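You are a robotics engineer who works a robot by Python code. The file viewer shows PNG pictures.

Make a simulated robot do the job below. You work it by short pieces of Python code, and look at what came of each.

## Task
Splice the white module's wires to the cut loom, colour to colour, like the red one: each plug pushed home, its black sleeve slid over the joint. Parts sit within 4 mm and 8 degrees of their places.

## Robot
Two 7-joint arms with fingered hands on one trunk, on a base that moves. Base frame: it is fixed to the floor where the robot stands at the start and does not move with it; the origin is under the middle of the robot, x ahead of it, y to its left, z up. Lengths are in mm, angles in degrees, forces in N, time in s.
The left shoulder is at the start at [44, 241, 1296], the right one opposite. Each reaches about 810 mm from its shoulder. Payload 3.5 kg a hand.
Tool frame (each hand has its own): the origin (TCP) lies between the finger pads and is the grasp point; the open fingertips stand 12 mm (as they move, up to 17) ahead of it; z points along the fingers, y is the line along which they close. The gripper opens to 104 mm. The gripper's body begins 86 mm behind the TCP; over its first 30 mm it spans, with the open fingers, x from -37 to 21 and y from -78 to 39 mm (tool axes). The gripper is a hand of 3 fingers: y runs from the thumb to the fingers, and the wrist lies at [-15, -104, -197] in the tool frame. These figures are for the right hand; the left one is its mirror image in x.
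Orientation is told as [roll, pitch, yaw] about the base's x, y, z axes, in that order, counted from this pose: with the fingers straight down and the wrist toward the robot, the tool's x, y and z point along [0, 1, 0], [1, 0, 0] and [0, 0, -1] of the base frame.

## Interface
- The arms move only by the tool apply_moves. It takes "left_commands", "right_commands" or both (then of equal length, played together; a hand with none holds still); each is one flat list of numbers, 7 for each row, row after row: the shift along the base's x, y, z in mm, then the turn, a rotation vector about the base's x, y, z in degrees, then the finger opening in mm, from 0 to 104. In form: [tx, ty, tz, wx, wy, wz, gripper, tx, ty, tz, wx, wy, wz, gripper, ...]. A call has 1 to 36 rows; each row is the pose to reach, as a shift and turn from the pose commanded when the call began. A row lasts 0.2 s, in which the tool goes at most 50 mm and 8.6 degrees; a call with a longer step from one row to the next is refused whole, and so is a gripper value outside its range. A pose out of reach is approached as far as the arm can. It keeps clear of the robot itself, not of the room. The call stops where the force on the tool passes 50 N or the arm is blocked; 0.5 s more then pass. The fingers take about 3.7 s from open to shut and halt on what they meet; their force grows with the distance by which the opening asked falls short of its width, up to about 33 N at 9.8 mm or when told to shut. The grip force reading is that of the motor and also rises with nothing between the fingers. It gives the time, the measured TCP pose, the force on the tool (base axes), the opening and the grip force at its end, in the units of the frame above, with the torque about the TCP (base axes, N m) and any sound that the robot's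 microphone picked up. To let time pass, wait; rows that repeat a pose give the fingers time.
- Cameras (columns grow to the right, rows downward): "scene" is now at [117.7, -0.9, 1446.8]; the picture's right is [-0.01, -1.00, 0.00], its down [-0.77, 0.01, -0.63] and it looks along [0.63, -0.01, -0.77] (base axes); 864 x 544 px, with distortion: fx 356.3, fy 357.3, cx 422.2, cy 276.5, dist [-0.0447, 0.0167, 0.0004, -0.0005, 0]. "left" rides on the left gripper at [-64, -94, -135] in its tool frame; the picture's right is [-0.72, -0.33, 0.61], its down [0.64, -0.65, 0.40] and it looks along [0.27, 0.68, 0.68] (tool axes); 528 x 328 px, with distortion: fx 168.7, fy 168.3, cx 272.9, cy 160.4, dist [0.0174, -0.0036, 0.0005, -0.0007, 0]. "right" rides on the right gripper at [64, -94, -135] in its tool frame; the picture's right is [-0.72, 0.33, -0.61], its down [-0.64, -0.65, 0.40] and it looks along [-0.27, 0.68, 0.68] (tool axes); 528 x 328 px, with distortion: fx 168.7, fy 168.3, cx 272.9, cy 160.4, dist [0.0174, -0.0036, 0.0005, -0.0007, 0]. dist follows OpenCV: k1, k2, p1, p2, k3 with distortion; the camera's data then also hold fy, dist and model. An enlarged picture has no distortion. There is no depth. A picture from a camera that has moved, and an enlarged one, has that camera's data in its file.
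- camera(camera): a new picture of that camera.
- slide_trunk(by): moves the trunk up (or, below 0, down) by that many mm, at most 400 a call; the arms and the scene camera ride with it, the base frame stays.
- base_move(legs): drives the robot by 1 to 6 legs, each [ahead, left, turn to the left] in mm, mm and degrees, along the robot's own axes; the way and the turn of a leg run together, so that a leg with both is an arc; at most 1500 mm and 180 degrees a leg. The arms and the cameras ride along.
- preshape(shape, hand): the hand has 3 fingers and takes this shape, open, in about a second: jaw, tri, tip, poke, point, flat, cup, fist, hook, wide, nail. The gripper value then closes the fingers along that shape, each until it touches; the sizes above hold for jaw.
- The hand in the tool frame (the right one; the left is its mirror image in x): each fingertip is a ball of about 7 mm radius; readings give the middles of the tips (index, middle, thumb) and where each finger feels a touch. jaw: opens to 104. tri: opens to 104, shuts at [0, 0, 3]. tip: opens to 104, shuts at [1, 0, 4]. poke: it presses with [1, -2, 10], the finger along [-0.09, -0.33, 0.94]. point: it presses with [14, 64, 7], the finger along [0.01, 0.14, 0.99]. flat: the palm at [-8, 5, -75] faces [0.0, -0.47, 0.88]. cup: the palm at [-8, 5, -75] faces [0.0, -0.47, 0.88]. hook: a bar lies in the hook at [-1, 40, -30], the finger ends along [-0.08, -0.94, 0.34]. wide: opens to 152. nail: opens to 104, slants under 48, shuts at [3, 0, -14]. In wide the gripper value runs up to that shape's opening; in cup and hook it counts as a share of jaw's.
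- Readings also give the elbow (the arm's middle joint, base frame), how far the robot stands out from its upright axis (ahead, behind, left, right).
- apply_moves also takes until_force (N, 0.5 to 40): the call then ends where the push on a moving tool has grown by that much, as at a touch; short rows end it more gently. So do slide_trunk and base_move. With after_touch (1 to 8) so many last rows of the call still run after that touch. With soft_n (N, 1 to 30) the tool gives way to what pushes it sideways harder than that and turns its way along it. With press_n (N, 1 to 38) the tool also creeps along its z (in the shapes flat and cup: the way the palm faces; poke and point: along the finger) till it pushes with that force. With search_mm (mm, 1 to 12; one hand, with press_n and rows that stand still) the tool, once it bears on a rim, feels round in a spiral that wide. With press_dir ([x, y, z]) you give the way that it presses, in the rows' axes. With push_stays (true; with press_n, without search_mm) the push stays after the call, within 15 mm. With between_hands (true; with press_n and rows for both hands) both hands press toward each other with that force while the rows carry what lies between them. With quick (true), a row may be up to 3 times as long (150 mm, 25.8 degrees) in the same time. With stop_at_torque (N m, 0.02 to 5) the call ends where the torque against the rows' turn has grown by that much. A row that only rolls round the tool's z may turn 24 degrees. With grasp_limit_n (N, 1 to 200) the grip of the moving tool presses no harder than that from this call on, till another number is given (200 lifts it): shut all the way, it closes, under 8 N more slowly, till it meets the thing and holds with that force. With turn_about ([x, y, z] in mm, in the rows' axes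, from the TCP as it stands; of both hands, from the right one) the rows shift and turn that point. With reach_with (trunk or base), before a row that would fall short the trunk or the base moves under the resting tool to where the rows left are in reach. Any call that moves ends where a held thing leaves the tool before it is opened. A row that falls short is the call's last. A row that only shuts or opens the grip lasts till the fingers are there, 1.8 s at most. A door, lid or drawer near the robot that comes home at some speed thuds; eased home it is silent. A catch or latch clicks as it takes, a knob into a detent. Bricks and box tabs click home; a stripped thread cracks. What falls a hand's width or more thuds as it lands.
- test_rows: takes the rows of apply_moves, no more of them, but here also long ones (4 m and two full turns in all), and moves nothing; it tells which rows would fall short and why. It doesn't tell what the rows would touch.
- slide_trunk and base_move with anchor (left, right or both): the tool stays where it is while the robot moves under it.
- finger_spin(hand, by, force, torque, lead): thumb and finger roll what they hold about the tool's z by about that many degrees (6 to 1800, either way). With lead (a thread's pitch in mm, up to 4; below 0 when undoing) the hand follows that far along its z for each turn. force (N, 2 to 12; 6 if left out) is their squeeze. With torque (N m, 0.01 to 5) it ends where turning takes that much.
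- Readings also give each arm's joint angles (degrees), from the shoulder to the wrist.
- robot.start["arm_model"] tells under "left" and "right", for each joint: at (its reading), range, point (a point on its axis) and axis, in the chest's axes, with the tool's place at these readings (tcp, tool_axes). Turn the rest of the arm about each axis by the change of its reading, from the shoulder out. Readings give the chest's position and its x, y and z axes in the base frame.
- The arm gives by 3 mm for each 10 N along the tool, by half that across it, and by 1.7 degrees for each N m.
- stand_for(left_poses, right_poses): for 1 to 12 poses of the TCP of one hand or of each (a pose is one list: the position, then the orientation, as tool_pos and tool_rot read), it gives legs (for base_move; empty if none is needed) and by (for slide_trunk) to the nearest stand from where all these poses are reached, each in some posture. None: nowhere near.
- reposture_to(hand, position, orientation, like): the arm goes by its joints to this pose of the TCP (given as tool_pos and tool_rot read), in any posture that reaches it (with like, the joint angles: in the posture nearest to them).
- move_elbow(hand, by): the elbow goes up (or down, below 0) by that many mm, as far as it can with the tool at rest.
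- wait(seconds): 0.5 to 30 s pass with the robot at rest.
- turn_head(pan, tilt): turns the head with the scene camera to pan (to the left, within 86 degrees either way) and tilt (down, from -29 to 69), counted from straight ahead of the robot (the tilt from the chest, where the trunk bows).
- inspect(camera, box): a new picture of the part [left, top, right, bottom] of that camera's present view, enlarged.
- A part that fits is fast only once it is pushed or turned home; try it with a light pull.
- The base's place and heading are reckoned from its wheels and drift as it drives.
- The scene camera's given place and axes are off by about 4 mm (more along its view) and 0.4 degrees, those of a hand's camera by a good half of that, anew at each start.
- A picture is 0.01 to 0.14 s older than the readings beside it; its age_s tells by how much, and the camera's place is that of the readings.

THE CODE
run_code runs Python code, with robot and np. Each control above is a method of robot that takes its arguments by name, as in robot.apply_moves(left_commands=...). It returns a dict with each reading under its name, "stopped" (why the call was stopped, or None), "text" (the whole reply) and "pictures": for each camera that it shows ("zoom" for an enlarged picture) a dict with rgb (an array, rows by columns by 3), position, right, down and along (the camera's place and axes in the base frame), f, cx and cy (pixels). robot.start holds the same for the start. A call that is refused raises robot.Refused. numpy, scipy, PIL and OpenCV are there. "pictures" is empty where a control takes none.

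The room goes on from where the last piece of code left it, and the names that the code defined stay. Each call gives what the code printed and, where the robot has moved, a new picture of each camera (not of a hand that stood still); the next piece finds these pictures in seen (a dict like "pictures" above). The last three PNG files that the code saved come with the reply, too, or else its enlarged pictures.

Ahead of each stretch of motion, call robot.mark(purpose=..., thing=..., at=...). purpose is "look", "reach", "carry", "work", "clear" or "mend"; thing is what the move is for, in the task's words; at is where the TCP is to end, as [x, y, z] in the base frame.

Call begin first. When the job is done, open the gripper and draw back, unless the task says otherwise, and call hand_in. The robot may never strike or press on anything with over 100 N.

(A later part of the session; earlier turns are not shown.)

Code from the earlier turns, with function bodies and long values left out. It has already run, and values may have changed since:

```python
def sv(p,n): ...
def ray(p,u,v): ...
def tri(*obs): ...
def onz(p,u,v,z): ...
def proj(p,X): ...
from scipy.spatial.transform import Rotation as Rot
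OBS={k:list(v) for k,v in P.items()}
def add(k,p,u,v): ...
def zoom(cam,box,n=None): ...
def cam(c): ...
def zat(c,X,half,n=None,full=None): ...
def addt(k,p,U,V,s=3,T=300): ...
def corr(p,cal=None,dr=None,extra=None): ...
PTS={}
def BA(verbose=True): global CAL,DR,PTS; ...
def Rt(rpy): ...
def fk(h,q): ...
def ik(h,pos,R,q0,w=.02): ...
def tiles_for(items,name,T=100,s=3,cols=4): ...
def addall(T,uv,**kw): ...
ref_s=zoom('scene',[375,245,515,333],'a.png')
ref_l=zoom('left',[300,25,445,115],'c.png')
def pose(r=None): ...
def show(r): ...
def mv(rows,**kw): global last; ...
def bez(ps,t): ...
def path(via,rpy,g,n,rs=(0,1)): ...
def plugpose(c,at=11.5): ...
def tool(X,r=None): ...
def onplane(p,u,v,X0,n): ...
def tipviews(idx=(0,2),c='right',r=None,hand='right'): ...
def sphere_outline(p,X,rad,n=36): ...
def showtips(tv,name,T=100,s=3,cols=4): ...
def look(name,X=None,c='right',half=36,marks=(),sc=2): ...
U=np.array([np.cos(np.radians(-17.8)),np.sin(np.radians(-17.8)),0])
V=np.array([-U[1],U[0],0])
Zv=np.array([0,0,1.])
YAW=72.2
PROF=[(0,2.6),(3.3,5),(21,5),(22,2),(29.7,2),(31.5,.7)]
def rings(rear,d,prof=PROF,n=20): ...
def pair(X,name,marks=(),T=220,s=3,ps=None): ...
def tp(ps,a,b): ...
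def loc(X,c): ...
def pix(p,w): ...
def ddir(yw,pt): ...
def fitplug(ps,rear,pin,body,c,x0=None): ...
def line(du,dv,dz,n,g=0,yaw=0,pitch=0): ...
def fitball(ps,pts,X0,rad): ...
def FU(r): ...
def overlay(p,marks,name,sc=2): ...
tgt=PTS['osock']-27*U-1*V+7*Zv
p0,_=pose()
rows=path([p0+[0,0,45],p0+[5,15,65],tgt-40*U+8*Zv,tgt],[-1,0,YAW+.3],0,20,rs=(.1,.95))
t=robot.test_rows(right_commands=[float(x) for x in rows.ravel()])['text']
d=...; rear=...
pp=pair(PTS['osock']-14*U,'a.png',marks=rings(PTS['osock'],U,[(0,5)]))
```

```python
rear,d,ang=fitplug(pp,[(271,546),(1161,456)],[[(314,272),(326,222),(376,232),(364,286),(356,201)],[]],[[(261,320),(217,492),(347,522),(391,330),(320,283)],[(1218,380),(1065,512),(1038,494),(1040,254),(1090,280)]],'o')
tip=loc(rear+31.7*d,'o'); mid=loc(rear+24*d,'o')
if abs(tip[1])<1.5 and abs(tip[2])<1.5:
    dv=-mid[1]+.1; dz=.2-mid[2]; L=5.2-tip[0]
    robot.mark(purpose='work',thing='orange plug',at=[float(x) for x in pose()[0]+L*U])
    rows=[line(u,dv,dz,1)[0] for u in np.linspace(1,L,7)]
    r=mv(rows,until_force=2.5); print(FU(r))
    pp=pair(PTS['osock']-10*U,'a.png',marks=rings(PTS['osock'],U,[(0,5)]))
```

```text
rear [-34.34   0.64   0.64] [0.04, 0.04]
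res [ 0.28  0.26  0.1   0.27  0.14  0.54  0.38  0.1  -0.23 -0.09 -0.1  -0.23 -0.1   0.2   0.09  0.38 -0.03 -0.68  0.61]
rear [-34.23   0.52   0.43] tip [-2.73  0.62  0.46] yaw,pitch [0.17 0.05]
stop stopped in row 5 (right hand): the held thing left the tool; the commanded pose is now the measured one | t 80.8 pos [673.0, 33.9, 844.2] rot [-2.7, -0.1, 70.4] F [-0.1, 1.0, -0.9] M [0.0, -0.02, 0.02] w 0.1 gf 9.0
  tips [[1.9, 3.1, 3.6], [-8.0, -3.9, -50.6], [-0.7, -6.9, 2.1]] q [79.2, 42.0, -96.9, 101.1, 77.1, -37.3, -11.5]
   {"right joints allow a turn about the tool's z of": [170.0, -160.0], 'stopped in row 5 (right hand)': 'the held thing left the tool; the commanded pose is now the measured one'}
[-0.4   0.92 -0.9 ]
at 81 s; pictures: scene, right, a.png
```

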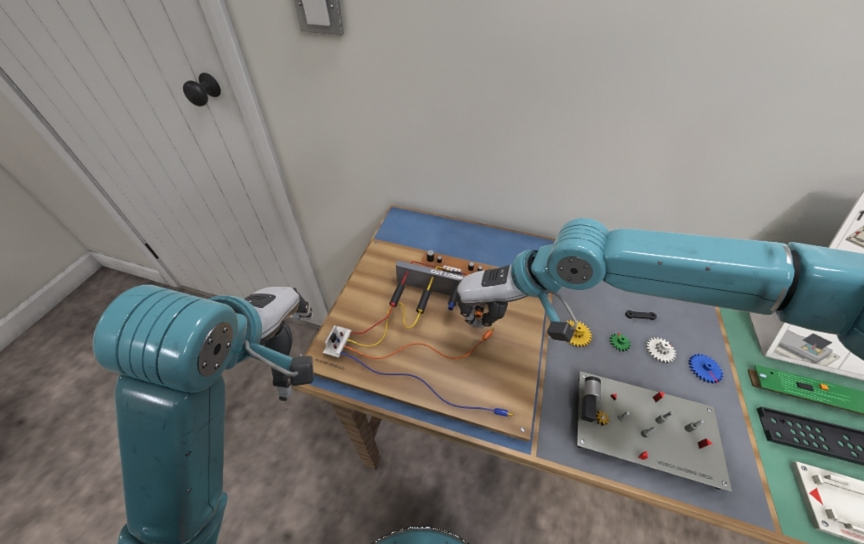

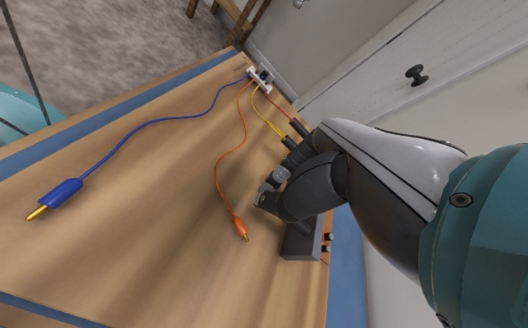

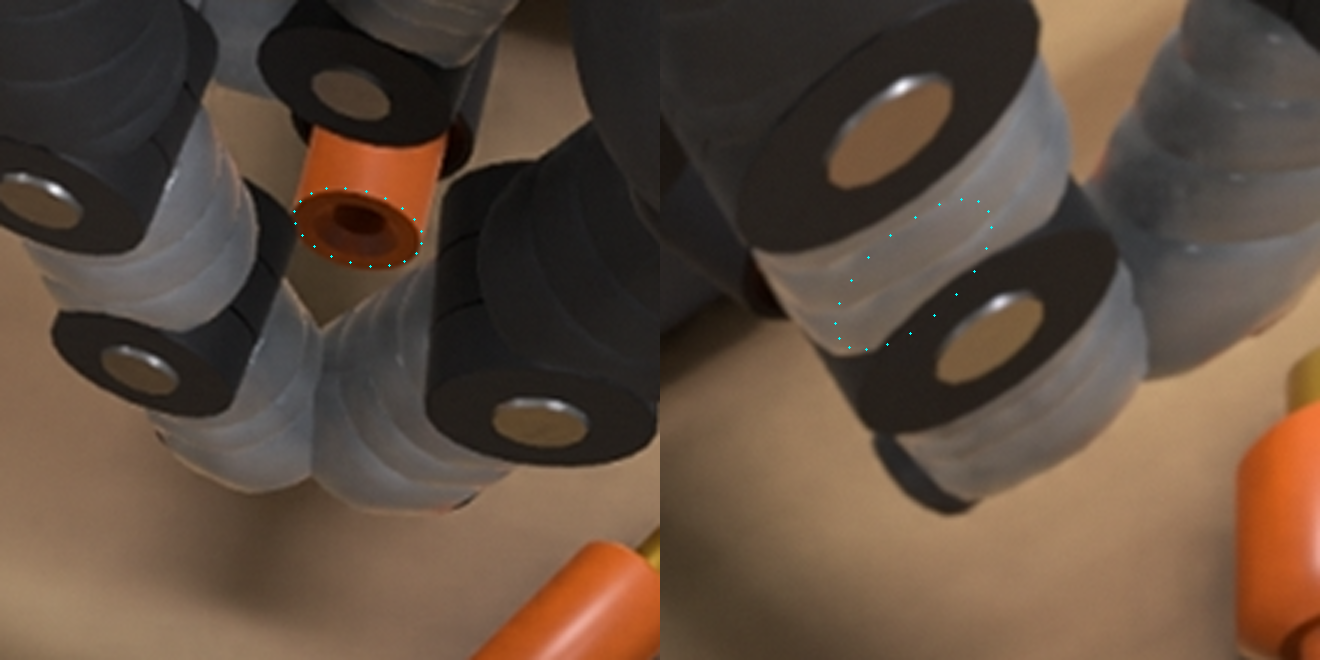

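```python
X0=onz(corr(cam('scene')),487,335,801); print(loc(X0,'o'))
pp=pair(X0,'a.png')
pr=look('b.png',X=X0,half=30)
ph=pair(pose()[0]+20*Zv,'c.png',T=328,s=2)
```

```text
[ -9.5  -23.03 -38.86]
at 82 s; pictures: a.png, b.png, c.png
```

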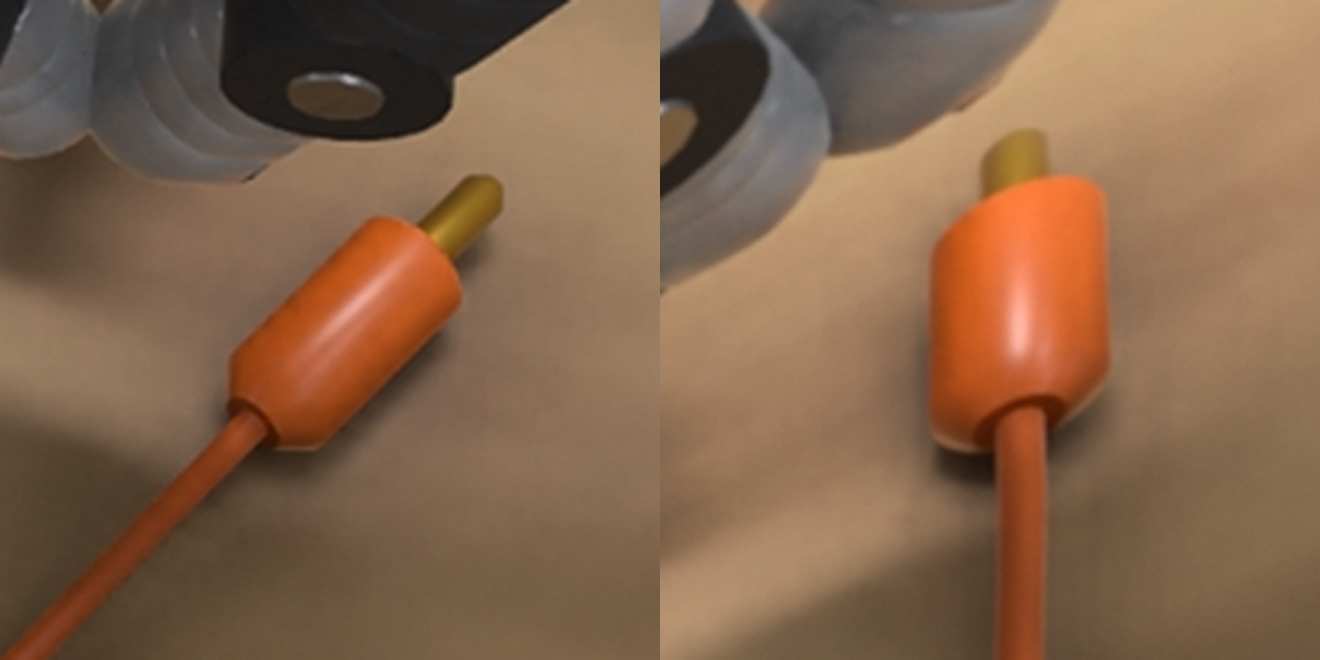

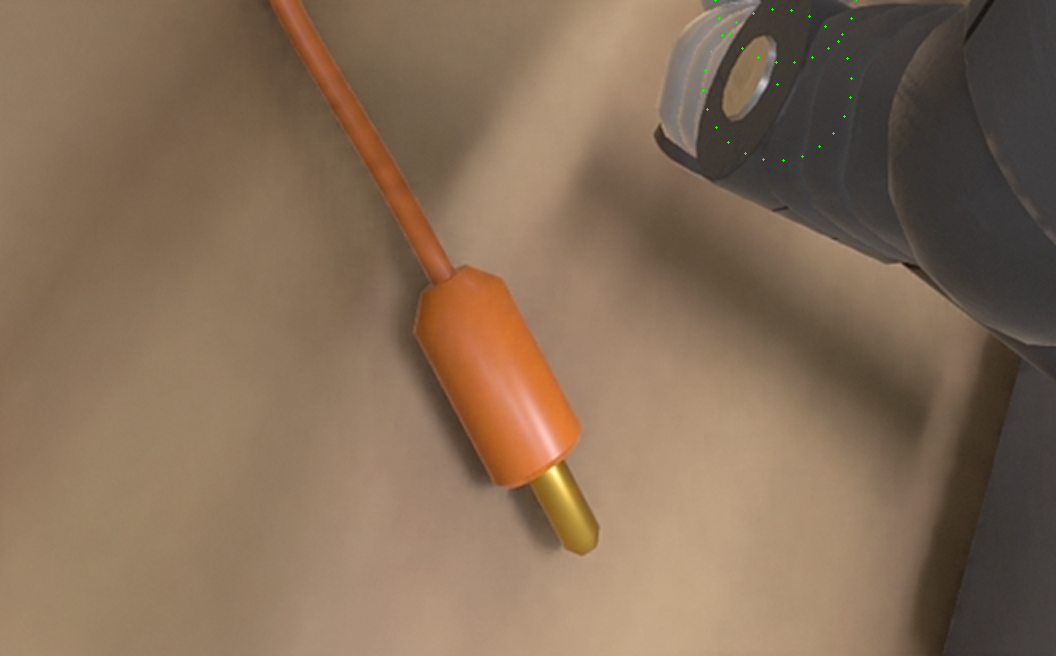

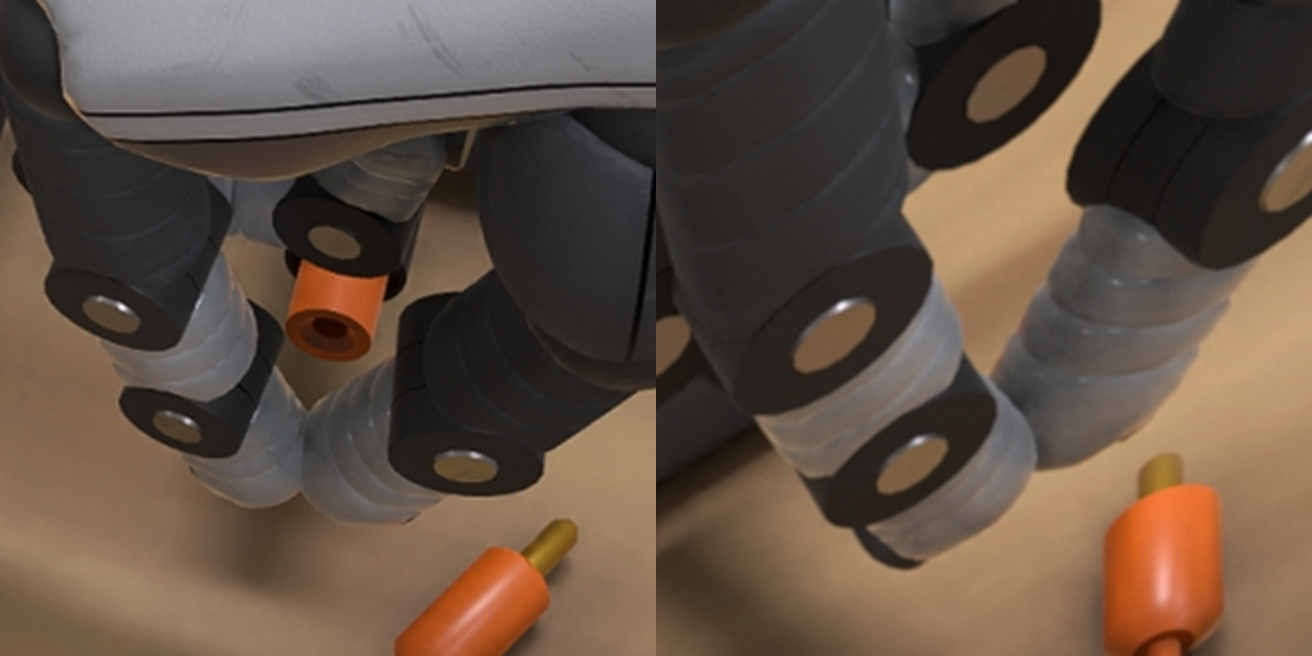

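```python
orear,od,ang=fitplug(pp,[(253,423),(1020,424)],[[(420,222),(468,178),(502,207),(456,258),(497,180)],[(981,175),(1047,150),(1028,129)]],[[(231,357),(368,221),(318,448),(461,305)],[(931,270),(931,425),(1108,210),(1108,360),(1075,175)]],'o')
print(orear,od,tool(orear))
q=corr(pr); print('right-cam: rear',proj(q,orear)*2,'tip',proj(q,orear+31.7*od)*2)
for nm,a,b in (('iPIP',(112,315),(833,336)),('iDIP',(177,425),(912,466)),('mDIP',(335,241),(1007,84)),('tIP',(466,466),(1322,172))):
    X,e=tp(ph,a,b) if nm!='tIP' else tri((corr(ph[0]),*pix(ph[0],a)),(corr(ph[1]),ph[1]['o'][0]+(1322-656)/2,ph[1]['o'][1]+86)); print(nm,tool(X),loc(X,'o'),e)
p=zat('scene',pose()[0]+50*Zv,50,'a.png',full=corr(cam('scene')))
p=zoom('left',[350,0,480,80],'b.png')
```

```text
rear [-20.67 -18.6  -37.31] [0.12, 0.12]
res [-0.43  0.77  0.63  0.12  0.05  0.17 -0.42 -0.33  0.28 -0.28 -0.2  -0.24 -0.5   0.01 -0.14  0.19 -0.32 -0.28  1.45 -0.65 -0.59]
rear [-20.89 -18.5  -37.04] tip [  7.05 -33.04 -37.61] yaw,pitch [-27.48 358.96]
[662.87  18.04 802.82] [ 0.7  -0.71 -0.02] [  6.16 -18.41  41.11]
right-cam: rear [471.98 228.91] tip [615.35 500.3 ]
iPIP [ 16.43  21.63 -38.7 ] [-33.65  21.83  42.26] [0.13, 0.13]
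iDIP [ 13.8   12.95 -15.17] [-30.18  13.07  18.87] [0.36, 0.36]
mDIP [  1.2    1.14 -40.62] [-19.17   0.87  44.86] [0.27, 0.27]
tIP [ 12.85 -18.56 -21.28] [-30.51 -18.46  24.97] [0.92, 0.92]
at 82 s; pictures: a.png, b.png
```

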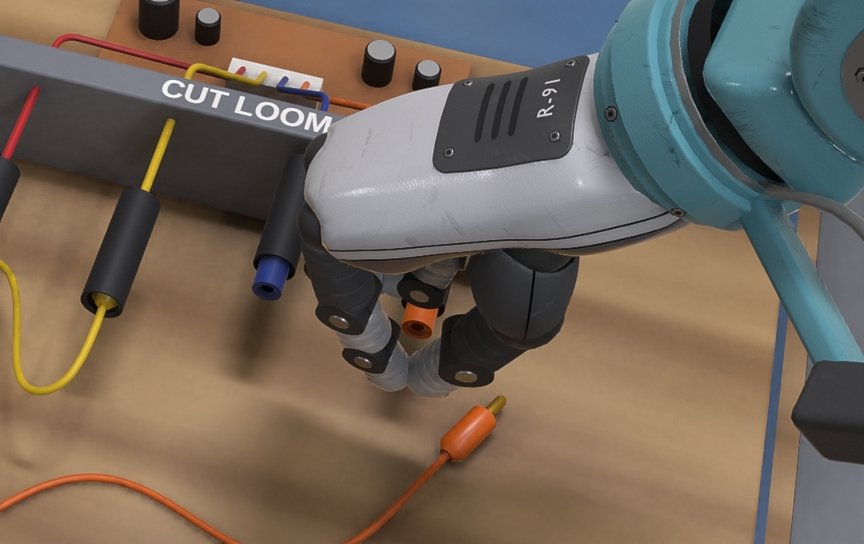

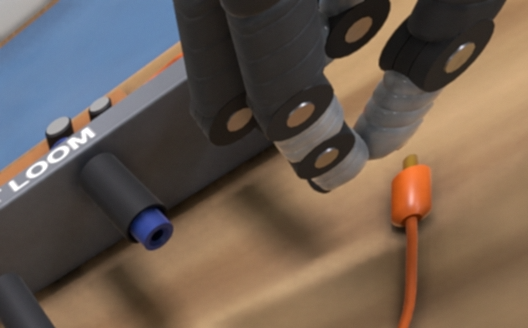

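```python
BOX={'mid':([-22,-12,-80],[1,37,-32]),'palm':([-37,-78,-129],[24,41,-75]),'idx':([-8,5,-80],[17,55,-7]),'th':([-10,-56,-80],[13,-5,-7])}
def obst(state):
    P=[]
    for c in 'rybo':
        prof=[(s,7) for s in range(-22,23,4)] if c in state else [(s,5) for s in (-.5,3,6)]+[(s,7) for s in range(9,55,5)]
        P+=rings(PTS[c+'sock'],U,prof,12)
    return np.array(P)
OFF=-1.4*U+1.8*V+3*Zv   # true hand minus reading, in the still cameras' frame
def clear(pos,R,ob):
    Q=(ob-pos-OFF)@R; out={}
    for k,(lo,hi) in BOX.items(): out[k]=round(float(np.linalg.norm(np.maximum(0,np.maximum(np.array(lo)-Q,Q-np.array(hi))),axis=1).min()),1)
    return out
def chk(rows,ob):
    p0,Ra=pose()
    for w in rows: print(loc(p0+w[:3],'o'),clear(p0+w[:3],Rot.from_rotvec(np.radians(w[3:6])).as_matrix()@Ra,ob))
gp=orear+10*od
rpy=[-28,0,66]; R=Rt(rpy)
fin=gp+2.5*Zv-R@[2.4,-.7,-15]-OFF; print(fin,clear(fin,R,obst('ry')))
hov=fin+13*Zv-7*U
p0,_=pose(); rows=path([p0-6*U-8*V-6*Zv,hov-10*U+20*Zv,hov],rpy,24,14,rs=(0,.7)); chk(rows,obst('ry'))
print(robot.test_rows(right_commands=[float(x) for x in rows.ravel()])['text'])
```

```text
[679.34   5.71 790.02] {'mid': 0.0, 'palm': 29.1, 'idx': 11.5, 'th': 26.6}
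[-16.82  -1.38   3.52] {'mid': 34.0, 'palm': 76.6, 'idx': 12.8, 'th': 13.3}
[-17.6   -2.92   2.29] {'mid': 34.1, 'palm': 76.5, 'idx': 12.6, 'th': 13.8}
[-18.3   -4.91   0.61] {'mid': 33.7, 'palm': 76.3, 'idx': 12.1, 'th': 14.6}
[-18.8   -7.31  -1.56] {'mid': 32.7, 'palm': 75.7, 'idx': 11.6, 'th': 15.7}
[-19.   -10.02  -4.24] {'mid': 31.2, 'palm': 74.2, 'idx': 11.1, 'th': 16.7}
[-18.83 -12.89  -7.41] {'mid': 29.1, 'palm': 72.1, 'idx': 10.9, 'th': 18.1}
[-18.27 -15.76 -11.  ] {'mid': 26.5, 'palm': 69.5, 'idx': 11.0, 'th': 19.6}
[-17.33 -18.43 -14.92] {'mid': 23.4, 'palm': 66.4, 'idx': 11.7, 'th': 21.3}
[-16.06 -20.75 -19.05] {'mid': 19.9, 'palm': 62.9, 'idx': 10.8, 'th': 23.4}
[-14.54 -22.61 -23.23] {'mid': 15.9, 'palm': 58.9, 'idx': 10.7, 'th': 25.2}
[-12.89 -23.93 -27.29] {'mid': 11.6, 'palm': 54.5, 'idx': 11.0, 'th': 26.3}
[-11.22 -24.74 -31.04] {'mid': 7.6, 'palm': 50.3, 'idx': 11.3, 'th': 27.0}
[ -9.7  -25.12 -34.28] {'mid': 4.3, 'palm': 46.7, 'idx': 11.4, 'th': 27.3}
[ -8.44 -25.21 -36.84] {'mid': 2.1, 'palm': 43.9, 'idx': 11.5, 'th': 27.3}
every row is in reach
right fingertips at the last pose, as now bent (base frame): [[674.0, 9.0, 800.0], [655.0, 10.0, 855.0], [670.0, -1.0, 803.0]]
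at 82 s; pictures: scene
```

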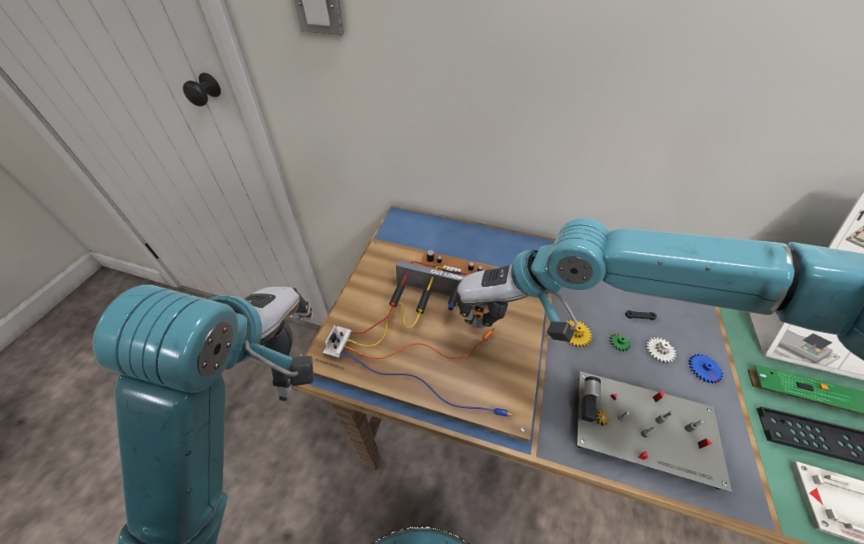

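```python
ob=obst('ry')
for nm,c in (('nail',[2.4,-.7,-15]),('tip',[1,0,3.5])):
    print(nm)
    for yw in (45,55,65,72):
        out=[]
        for ln in (15,20,25,30,35,40,45,50):
            R=Rt([-ln,0,yw]); fin=orear+9*od+2.5*Zv-R@c-OFF; cl=clear(fin,R,ob); out.append((ln,cl['mid'],cl['idx']))
        print(yw,out)
```

```text
nail
45 [(15, 0.0, 0.0), (20, 0.0, 0.0), (25, 0.0, 2.0), (30, 0.0, 4.4), (35, 0.0, 6.6), (40, 0.0, 8.8), (45, 0.0, 10.5), (50, 0.0, 11.0)]
55 [(15, 0.0, 1.7), (20, 0.0, 4.1), (25, 0.0, 6.4), (30, 0.0, 8.6), (35, 0.0, 10.6), (40, 0.0, 12.5), (45, 0.2, 14.2), (50, 1.9, 15.7)]
65 [(15, 0.0, 6.3), (20, 0.0, 8.6), (25, 0.0, 10.7), (30, 0.0, 12.7), (35, 0.4, 14.4), (40, 2.0, 15.9), (45, 4.1, 17.3), (50, 6.5, 18.4)]
72 [(15, 0.0, 9.2), (20, 0.0, 11.3), (25, 0.0, 13.3), (30, 1.1, 15.1), (35, 2.7, 16.7), (40, 4.7, 18.1), (45, 7.1, 19.3), (50, 9.7, 20.3)]
tip
45 [(15, 0.0, 0.0), (20, 0.0, 0.8), (25, 0.0, 3.4), (30, 1.5, 5.8), (35, 3.3, 8.0), (40, 5.6, 10.2), (45, 8.6, 11.3), (50, 11.6, 12.1)]
55 [(15, 0.0, 3.1), (20, 0.0, 5.5), (25, 1.7, 7.8), (30, 3.9, 10.0), (35, 6.8, 12.0), (40, 10.1, 13.9), (45, 13.4, 15.6), (50, 16.6, 17.1)]
65 [(15, 0.0, 7.7), (20, 1.4, 10.0), (25, 4.2, 12.1), (30, 7.7, 14.1), (35, 11.2, 15.8), (40, 14.7, 17.3), (45, 18.1, 18.7), (50, 21.6, 19.8)]
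72 [(15, 0.3, 10.6), (20, 3.2, 12.7), (25, 6.8, 14.7), (30, 10.5, 16.5), (35, 14.1, 18.1), (40, 17.7, 19.5), (45, 21.2, 20.7), (50, 24.8, 21.7)]
at 82 s; pictures: none, as the robot has not moved
```

```python
rpy=[-35,0,56]; R=Rt(rpy)
fin=orear+10*od+2.5*Zv-R@[1,0,3.5]-OFF; print(fin,clear(fin,R,ob))
hov=fin+9*Zv-2*U
p0,_=pose(); rows=path([p0-6*U-8*V-4*Zv,hov-5*U+14*Zv,hov],rpy,22,12,rs=(0,.85)); chk(rows,ob)
t=robot.test_rows(right_commands=[float(x) for x in rows.ravel()])['text']; print(t)
if t.startswith('every'):
    robot.mark(purpose='mend',thing='orange plug',at=[float(x) for x in fin])
    r=mv(rows)
    pr=look('a.png',half=40,marks=rings(orear,od)); pp=pair(orear+10*od+8*Zv,'b.png',T=328,s=2)
```

```text
[669.7    9.46 805.58] {'mid': 6.3, 'palm': 48.6, 'idx': 11.6, 'th': 29.0}
[-16.95  -1.6    3.67] {'mid': 34.3, 'palm': 76.9, 'idx': 12.5, 'th': 13.6}
[-17.87  -3.51   2.58] {'mid': 34.7, 'palm': 77.2, 'idx': 11.9, 'th': 14.7}
[-18.66  -6.     1.01] {'mid': 34.5, 'palm': 77.3, 'idx': 10.7, 'th': 16.1}
[-19.17  -8.96  -1.08] {'mid': 33.6, 'palm': 76.6, 'idx': 9.6, 'th': 17.8}
[-19.31 -12.19  -3.68] {'mid': 32.2, 'palm': 75.2, 'idx': 8.8, 'th': 19.4}
[-19.06 -15.44  -6.72] {'mid': 30.2, 'palm': 73.2, 'idx': 8.6, 'th': 21.4}
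[-18.45 -18.44 -10.08] {'mid': 27.7, 'palm': 70.7, 'idx': 9.9, 'th': 23.2}
[-17.57 -20.94 -13.6 ] {'mid': 24.8, 'palm': 67.8, 'idx': 8.7, 'th': 24.9}
[-16.54 -22.77 -17.09] {'mid': 21.9, 'palm': 64.9, 'idx': 7.4, 'th': 26.3}
[-15.48 -23.92 -20.34] {'mid': 19.1, 'palm': 62.1, 'idx': 6.9, 'th': 27.5}
[-14.52 -24.46 -23.14] {'mid': 16.3, 'palm': 59.3, 'idx': 7.4, 'th': 28.0}
[-13.77 -24.58 -25.28] {'mid': 14.1, 'palm': 57.1, 'idx': 8.1, 'th': 28.1}
every row is in reach
right fingertips at the last pose, as now bent (base frame): [[670.0, 11.0, 812.0], [646.0, 19.0, 864.0], [664.0, 2.0, 814.0]]
stop None | t 85.0 pos [668.9, 9.4, 816.1] rot [-34.8, 0.1, 56.0] F [0.5, -0.2, -0.8] M [0.02, 0.0, -0.02] w 22.9 gf 0.0
  tips [[0.0, 18.9, 3.2], [-8.9, -4.2, -46.8], [-0.5, -18.4, 3.2]] q [61.7, 40.5, -95.1, 117.2, 3.0, -62.4, 31.6]
   {"right joints allow a turn about the tool's z of": [140.0, -230.0]}
at 85 s; pictures: scene, right, a.png, b.png
```

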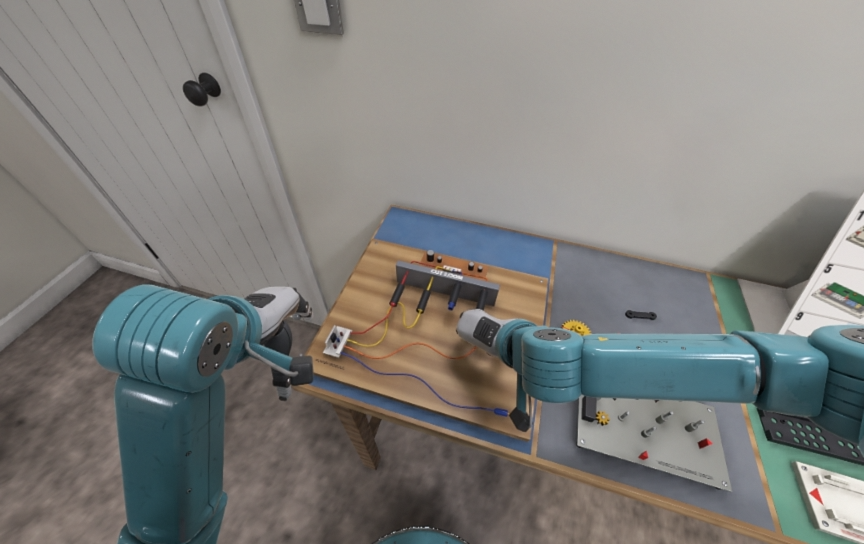

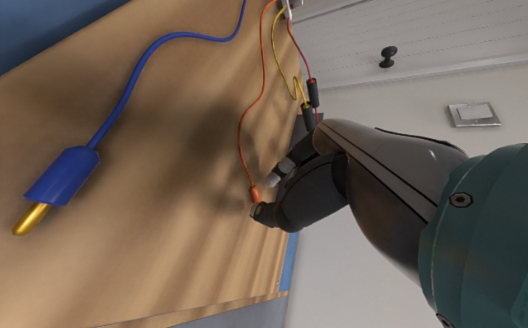

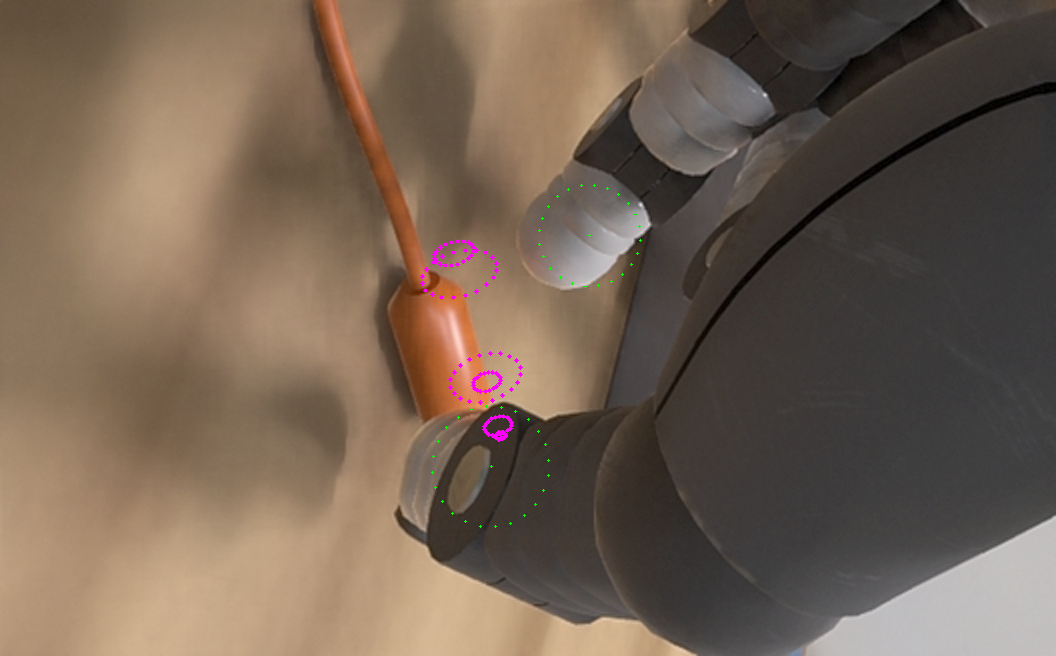

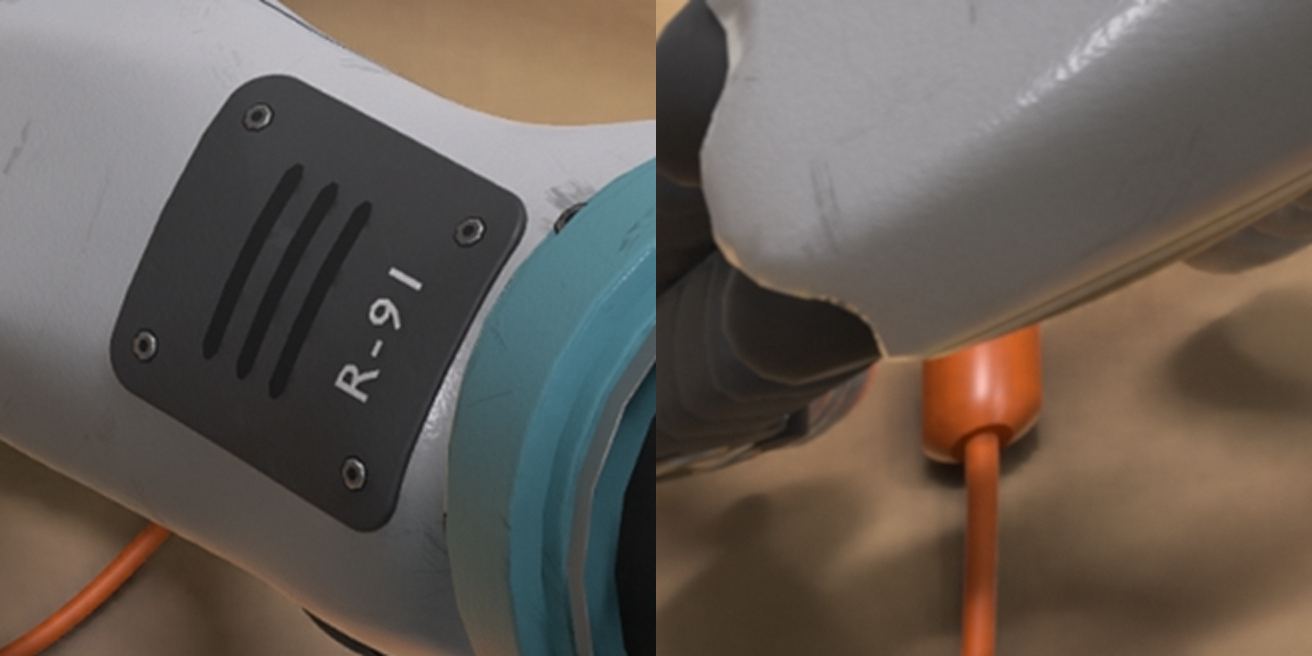

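```python
for z in (798,799,800): print(z,loc(onz(corr(pr),421/2,285/2,z),'o'))
print('expected',loc(orear-OFF,'o'))
pos,R=pose(); print('tips mid',loc(pos+R@[1,0,3.5],'o'),'grip pt',loc(orear+10*od-OFF,'o'))
r=mv([line(1.5*z/8,-.5*z/8,-z,1,g=22)[0] for z in (3,6,8)],until_force=3)
r=mv([[0,0,0,0,0,0,22]]*3,press_n=2.5,press_dir=[0,0,-1])
pr=look('a.png',half=40,marks=rings(orear,od))
```

```text
798 [-18.12 -22.38 -41.86]
799 [-19.71 -23.   -40.86]
800 [-21.3  -23.63 -39.86]
expected [-19.49 -20.3  -40.04]
tips mid [-11.38 -25.22 -27.2 ] grip pt [-10.62 -24.92 -40.22]
stop None | t 86.0 pos [668.8, 8.0, 807.3] rot [-34.8, 0.1, 56.0] F [0.2, -0.1, -0.9] M [0.01, -0.02, -0.02] w 22.9 gf 0.1
  tips [[0.0, 18.9, 3.2], [-8.9, -4.2, -46.8], [-0.5, -18.4, 3.2]] q [60.8, 40.3, -95.2, 115.8, 2.0, -61.2, 31.9]
   {"right joints allow a turn about the tool's z of": [140.0, -230.0]}
stop None | t 86.9 pos [669.2, 7.6, 806.0] rot [-34.8, 0.1, 56.0] F [-0.1, -0.1, 1.9] M [0.0, -0.04, -0.04] w 23.1 gf 0.0
  tips [[-0.1, 18.2, 4.3], [-8.9, -4.2, -46.8], [-0.5, -18.4, 3.2]] q [60.6, 40.2, -95.2, 115.4, 1.7, -60.9, 32.0]
   {'left_mean force': [0.18, 0.22, -0.55], 'right_mean force': [0.13, -0.03, 0.69], 'right_touch': [[2.6, 20.2, 12.5], None, None], "right joints allow a turn about the tool's z of": [140.0, -230.0]}
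at 87 s; pictures: scene, right, a.png
```

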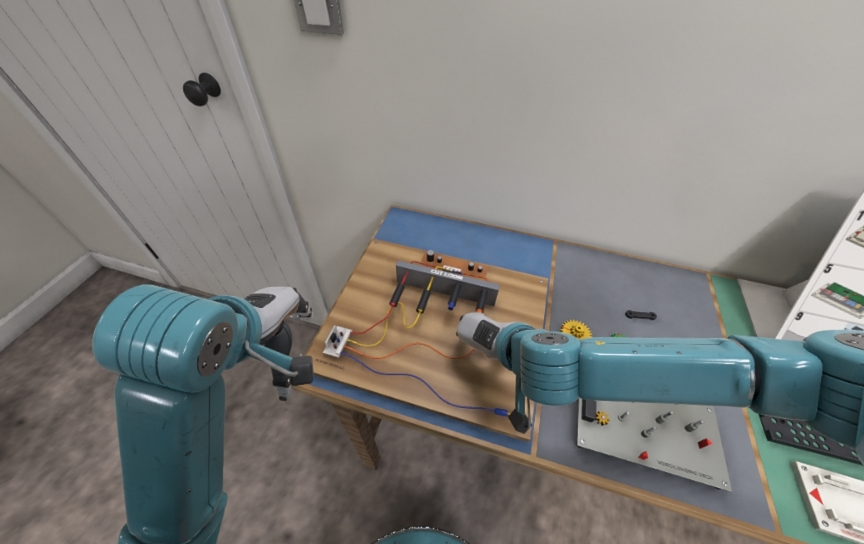

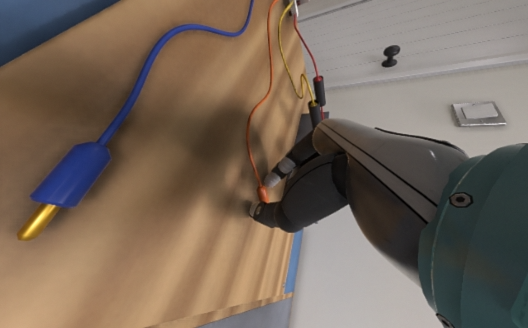

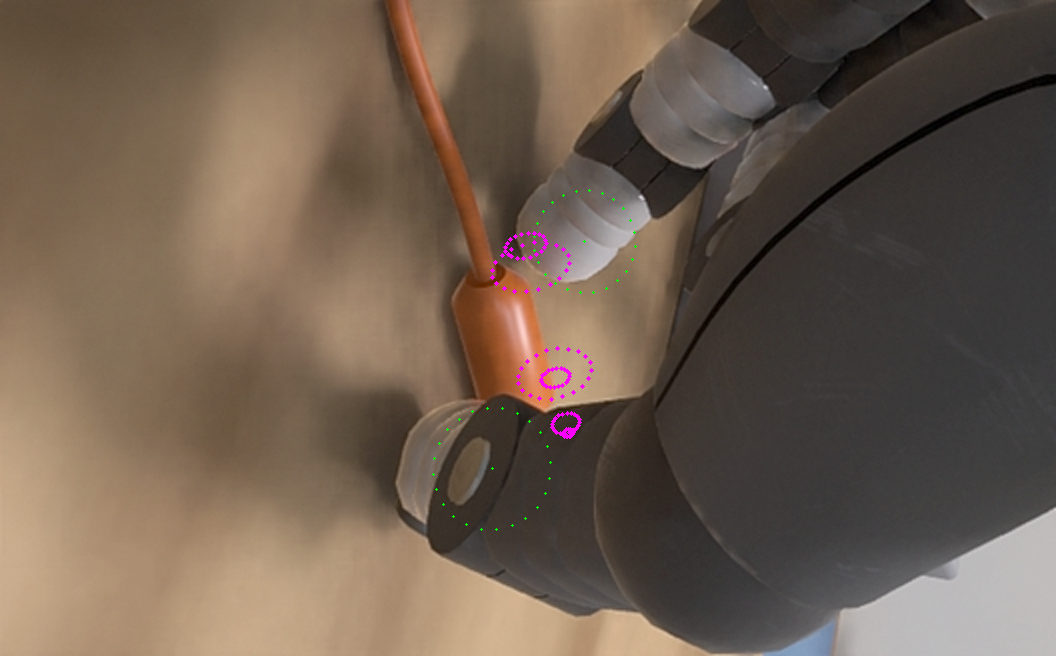

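```python
r=mv(line(0,-1,0,1,g=22)+line(0,-1,0,1,g=0)*4,press_n=3.5,press_dir=[0,0,-1],grasp_limit_n=25)
pr=look('a.png',half=40); pl=look('b.png',c='left',half=27)
```

```text
stop None | t 89.5 pos [669.8, 8.6, 810.2] rot [-35.1, -0.2, 56.0] F [1.3, 0.1, 7.1] M [-0.01, 0.0, -0.02] w 0.6 gf 4.8
  tips [[4.2, 1.7, 3.1], [-8.7, -2.8, -56.6], [-2.4, -5.0, 1.5]] q [60.8, 40.3, -94.9, 116.0, 1.9, -61.3, 31.7]
   {'left_mean force': [0.38, -0.04, -0.02], 'right_mean force': [1.11, 0.54, 6.97], "right joints allow a turn about the tool's z of": [140.0, -230.0]}
at 90 s; pictures: scene, right, a.png, b.png
```

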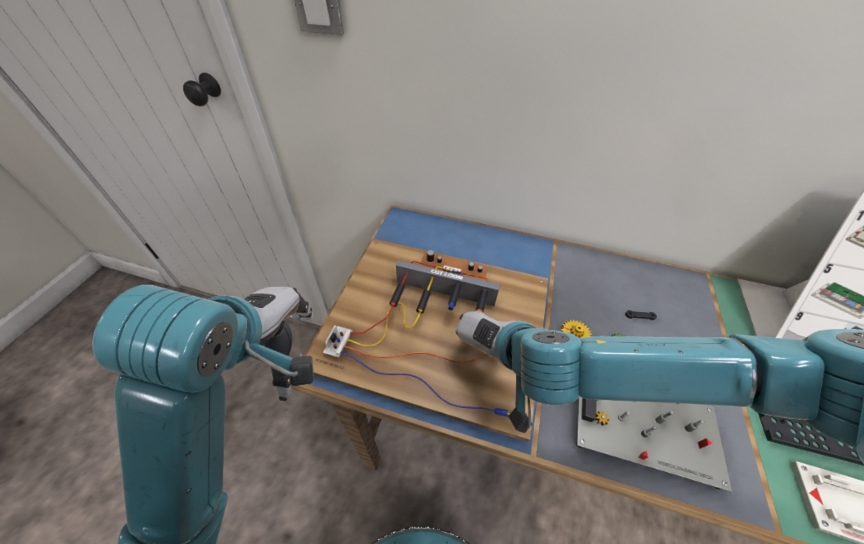

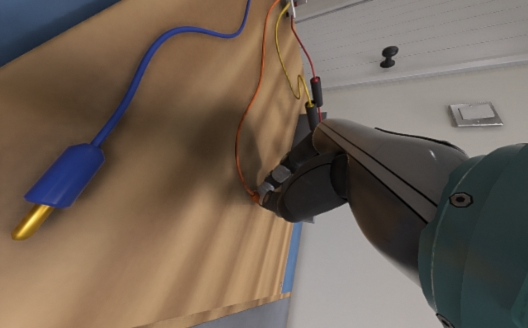

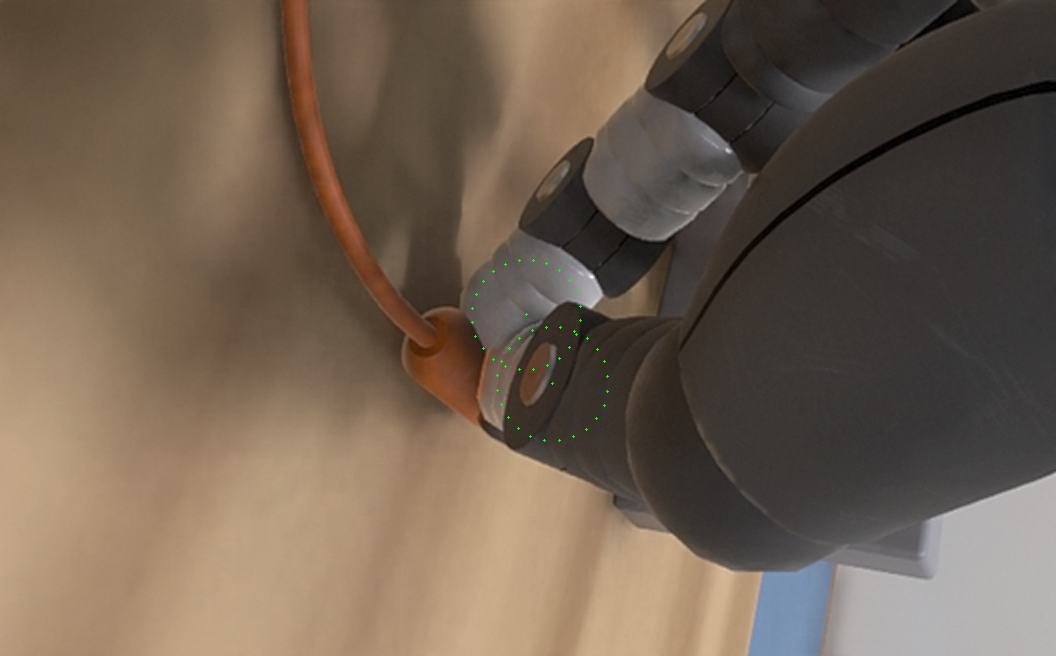

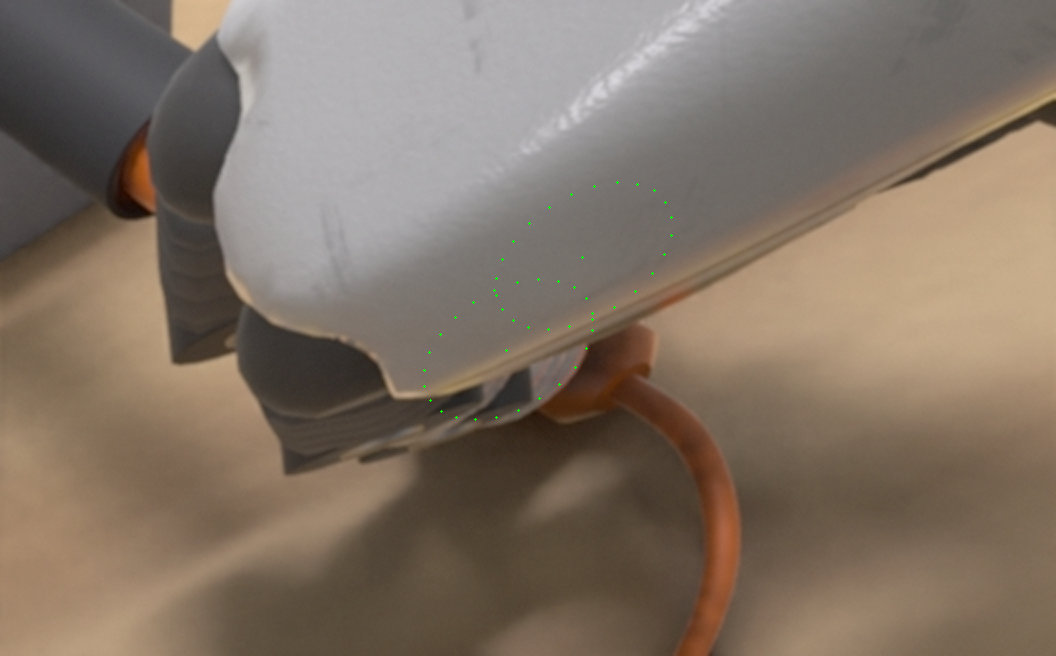

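```python
r=mv([line(-u,0,.8,1)[0] for u in (1,3,6,10,14,18,22,26,30,33,35)],press_n=2.5,press_dir=[0,0,-1],grasp_limit_n=5)
pr=look('a.png',half=40); pl=look('b.png',c='left',half=40)
```

```text
stop stopped in row 8 (right hand): the held thing left the tool; the commanded pose is now the measured one | t 91.5 pos [653.7, 13.0, 808.6] rot [-34.9, 0.0, 55.9] F [-0.5, -0.7, -0.2] M [0.0, 0.0, 0.01] w 0.0 gf 3.8
  tips [[1.9, 2.5, 4.1], [-8.8, -3.7, -55.0], [-2.8, -6.3, 2.6]] q [59.1, 40.5, -95.0, 118.7, 0.1, -64.1, 32.2]
   {"right joints allow a turn about the tool's z of": [130.0, -240.0], 'stopped in row 8 (right hand)': 'the held thing left the tool; the commanded pose is now the measured one'}
at 92 s; pictures: scene, right, a.png, b.png
```

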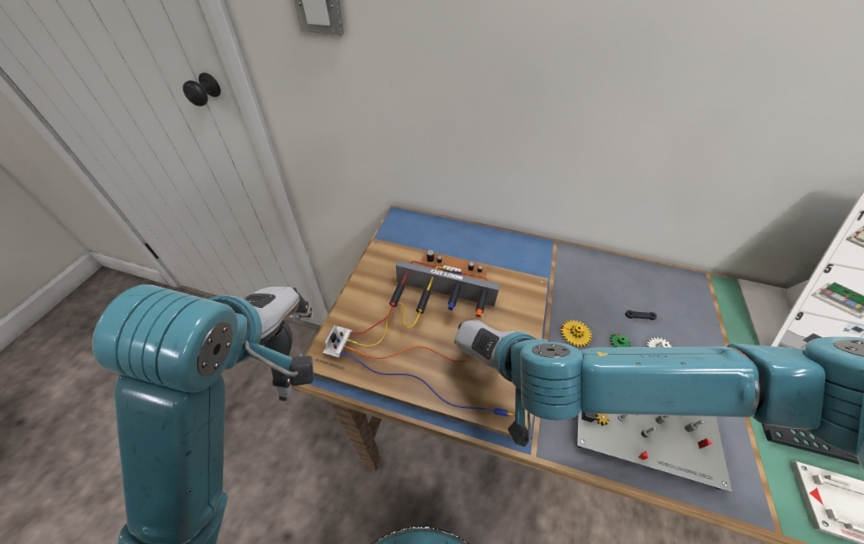

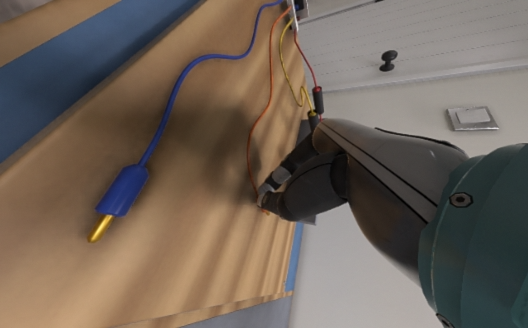

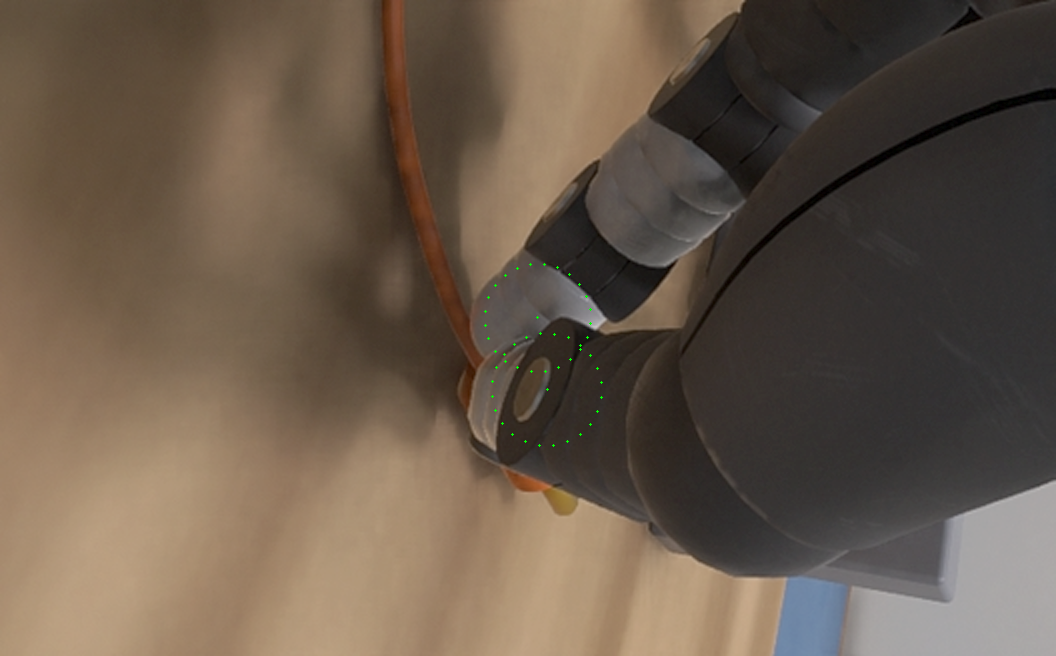

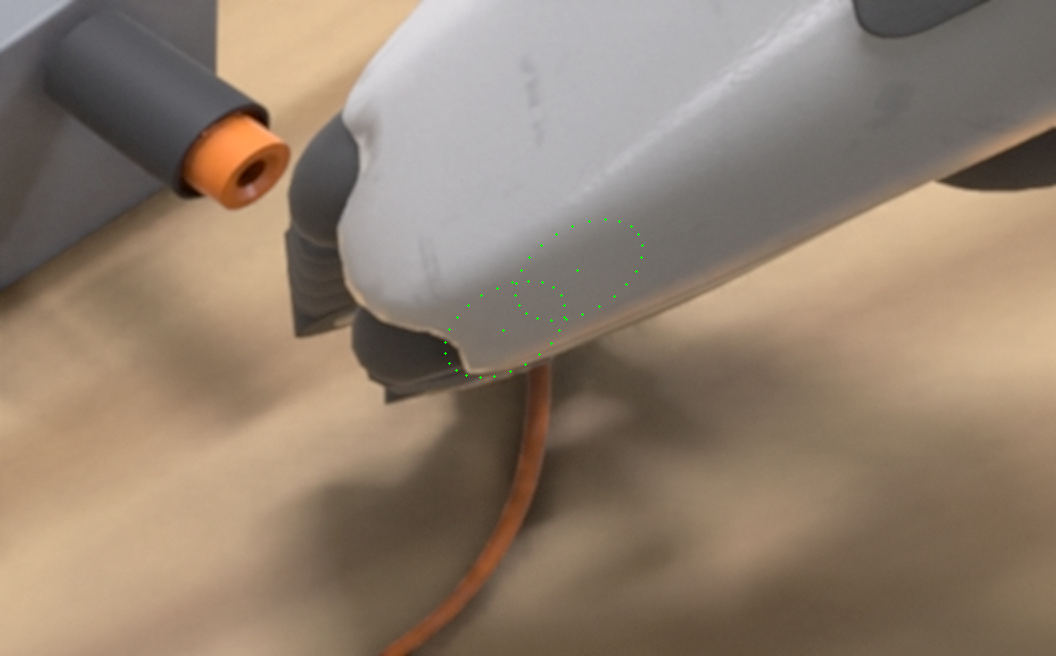

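```python
q=corr(pr)
a=onz(q,487/2,378/2,799); b=onz(q,562/2,500/2,799); w1=onz(q,440/2,280/2,798.5)
print(loc(a,'o'),loc(b,'o'),loc(w1,'o'),np.linalg.norm(b-a),np.degrees(np.arctan2((b-a)@V,(b-a)@U)))
pos,R=pose(); print('tips mid',loc(pos+R@[1,0,3.5],'o'))
d=(b-a)/np.linalg.norm(b-a); overlay(pr,rings(b-30*d,d),'a.png')
```

```text
[-25.41 -32.69 -40.86] [  7.67 -38.69 -40.86] [-43.4  -27.08 -41.36] 33.62147559575229 -10.279070765284425
tips mid [-26.95 -26.44 -34.7 ]
at 92 s; pictures: a.png
```

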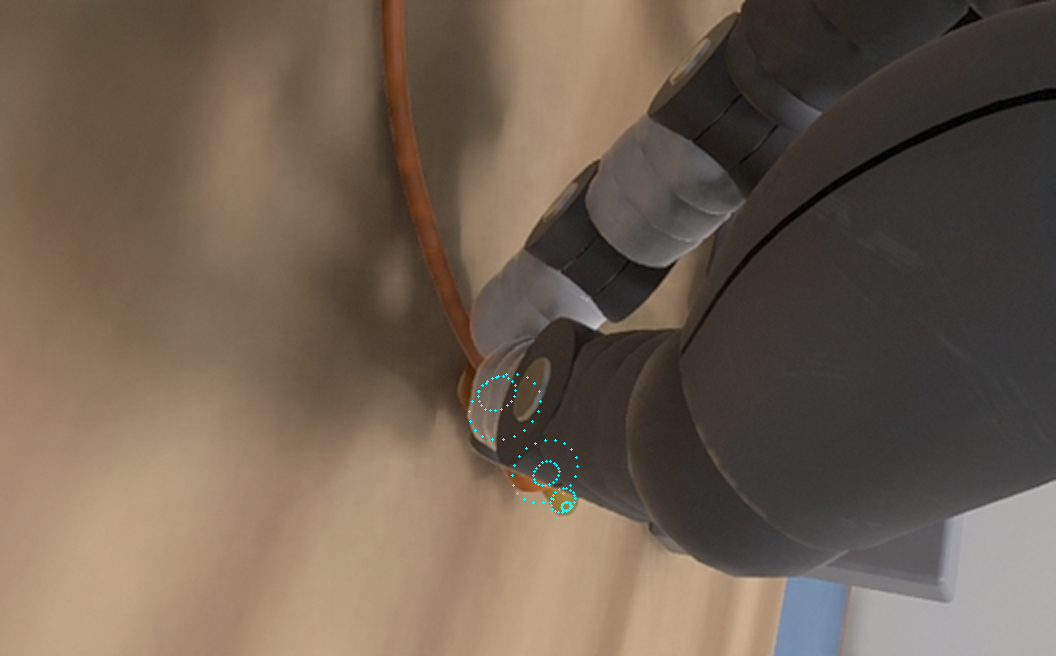

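```python
a2=b-31*d; tp_=a2+29*d+2.7*Zv; print(loc(tp_,'o'))
OFF=-1.4*U+3*V+3.5*Zv
for yw in (60,66,72):
    out=[]
    for ln in (35,38,41,44,47):
        R=Rt([-ln,0,yw]); fin=tp_-R@[1,0,3.5]; cl=clear(fin,R,ob); out.append((ln,cl['mid'],cl['idx'],round((fin+R@[64,-94,-135])[2])))
    print(yw,out)
```

```text
[  5.71 -38.33 -38.16]
60 [(35, 0.0, 0.0, 879), (38, 0.0, 0.0, 872), (41, 0.0, 1.3, 865), (44, 0.0, 2.9, 858), (47, 0.0, 4.4, 850)]
66 [(35, 0.0, 1.0, 879), (38, 0.0, 2.5, 872), (41, 0.0, 4.0, 865), (44, 1.0, 5.4, 858), (47, 2.2, 6.8, 850)]
72 [(35, 0.2, 4.0, 879), (38, 1.2, 5.4, 872), (41, 2.3, 6.7, 865), (44, 3.7, 8.1, 858), (47, 5.5, 9.3, 850)]
at 92 s; pictures: none, as the robot has not moved
```

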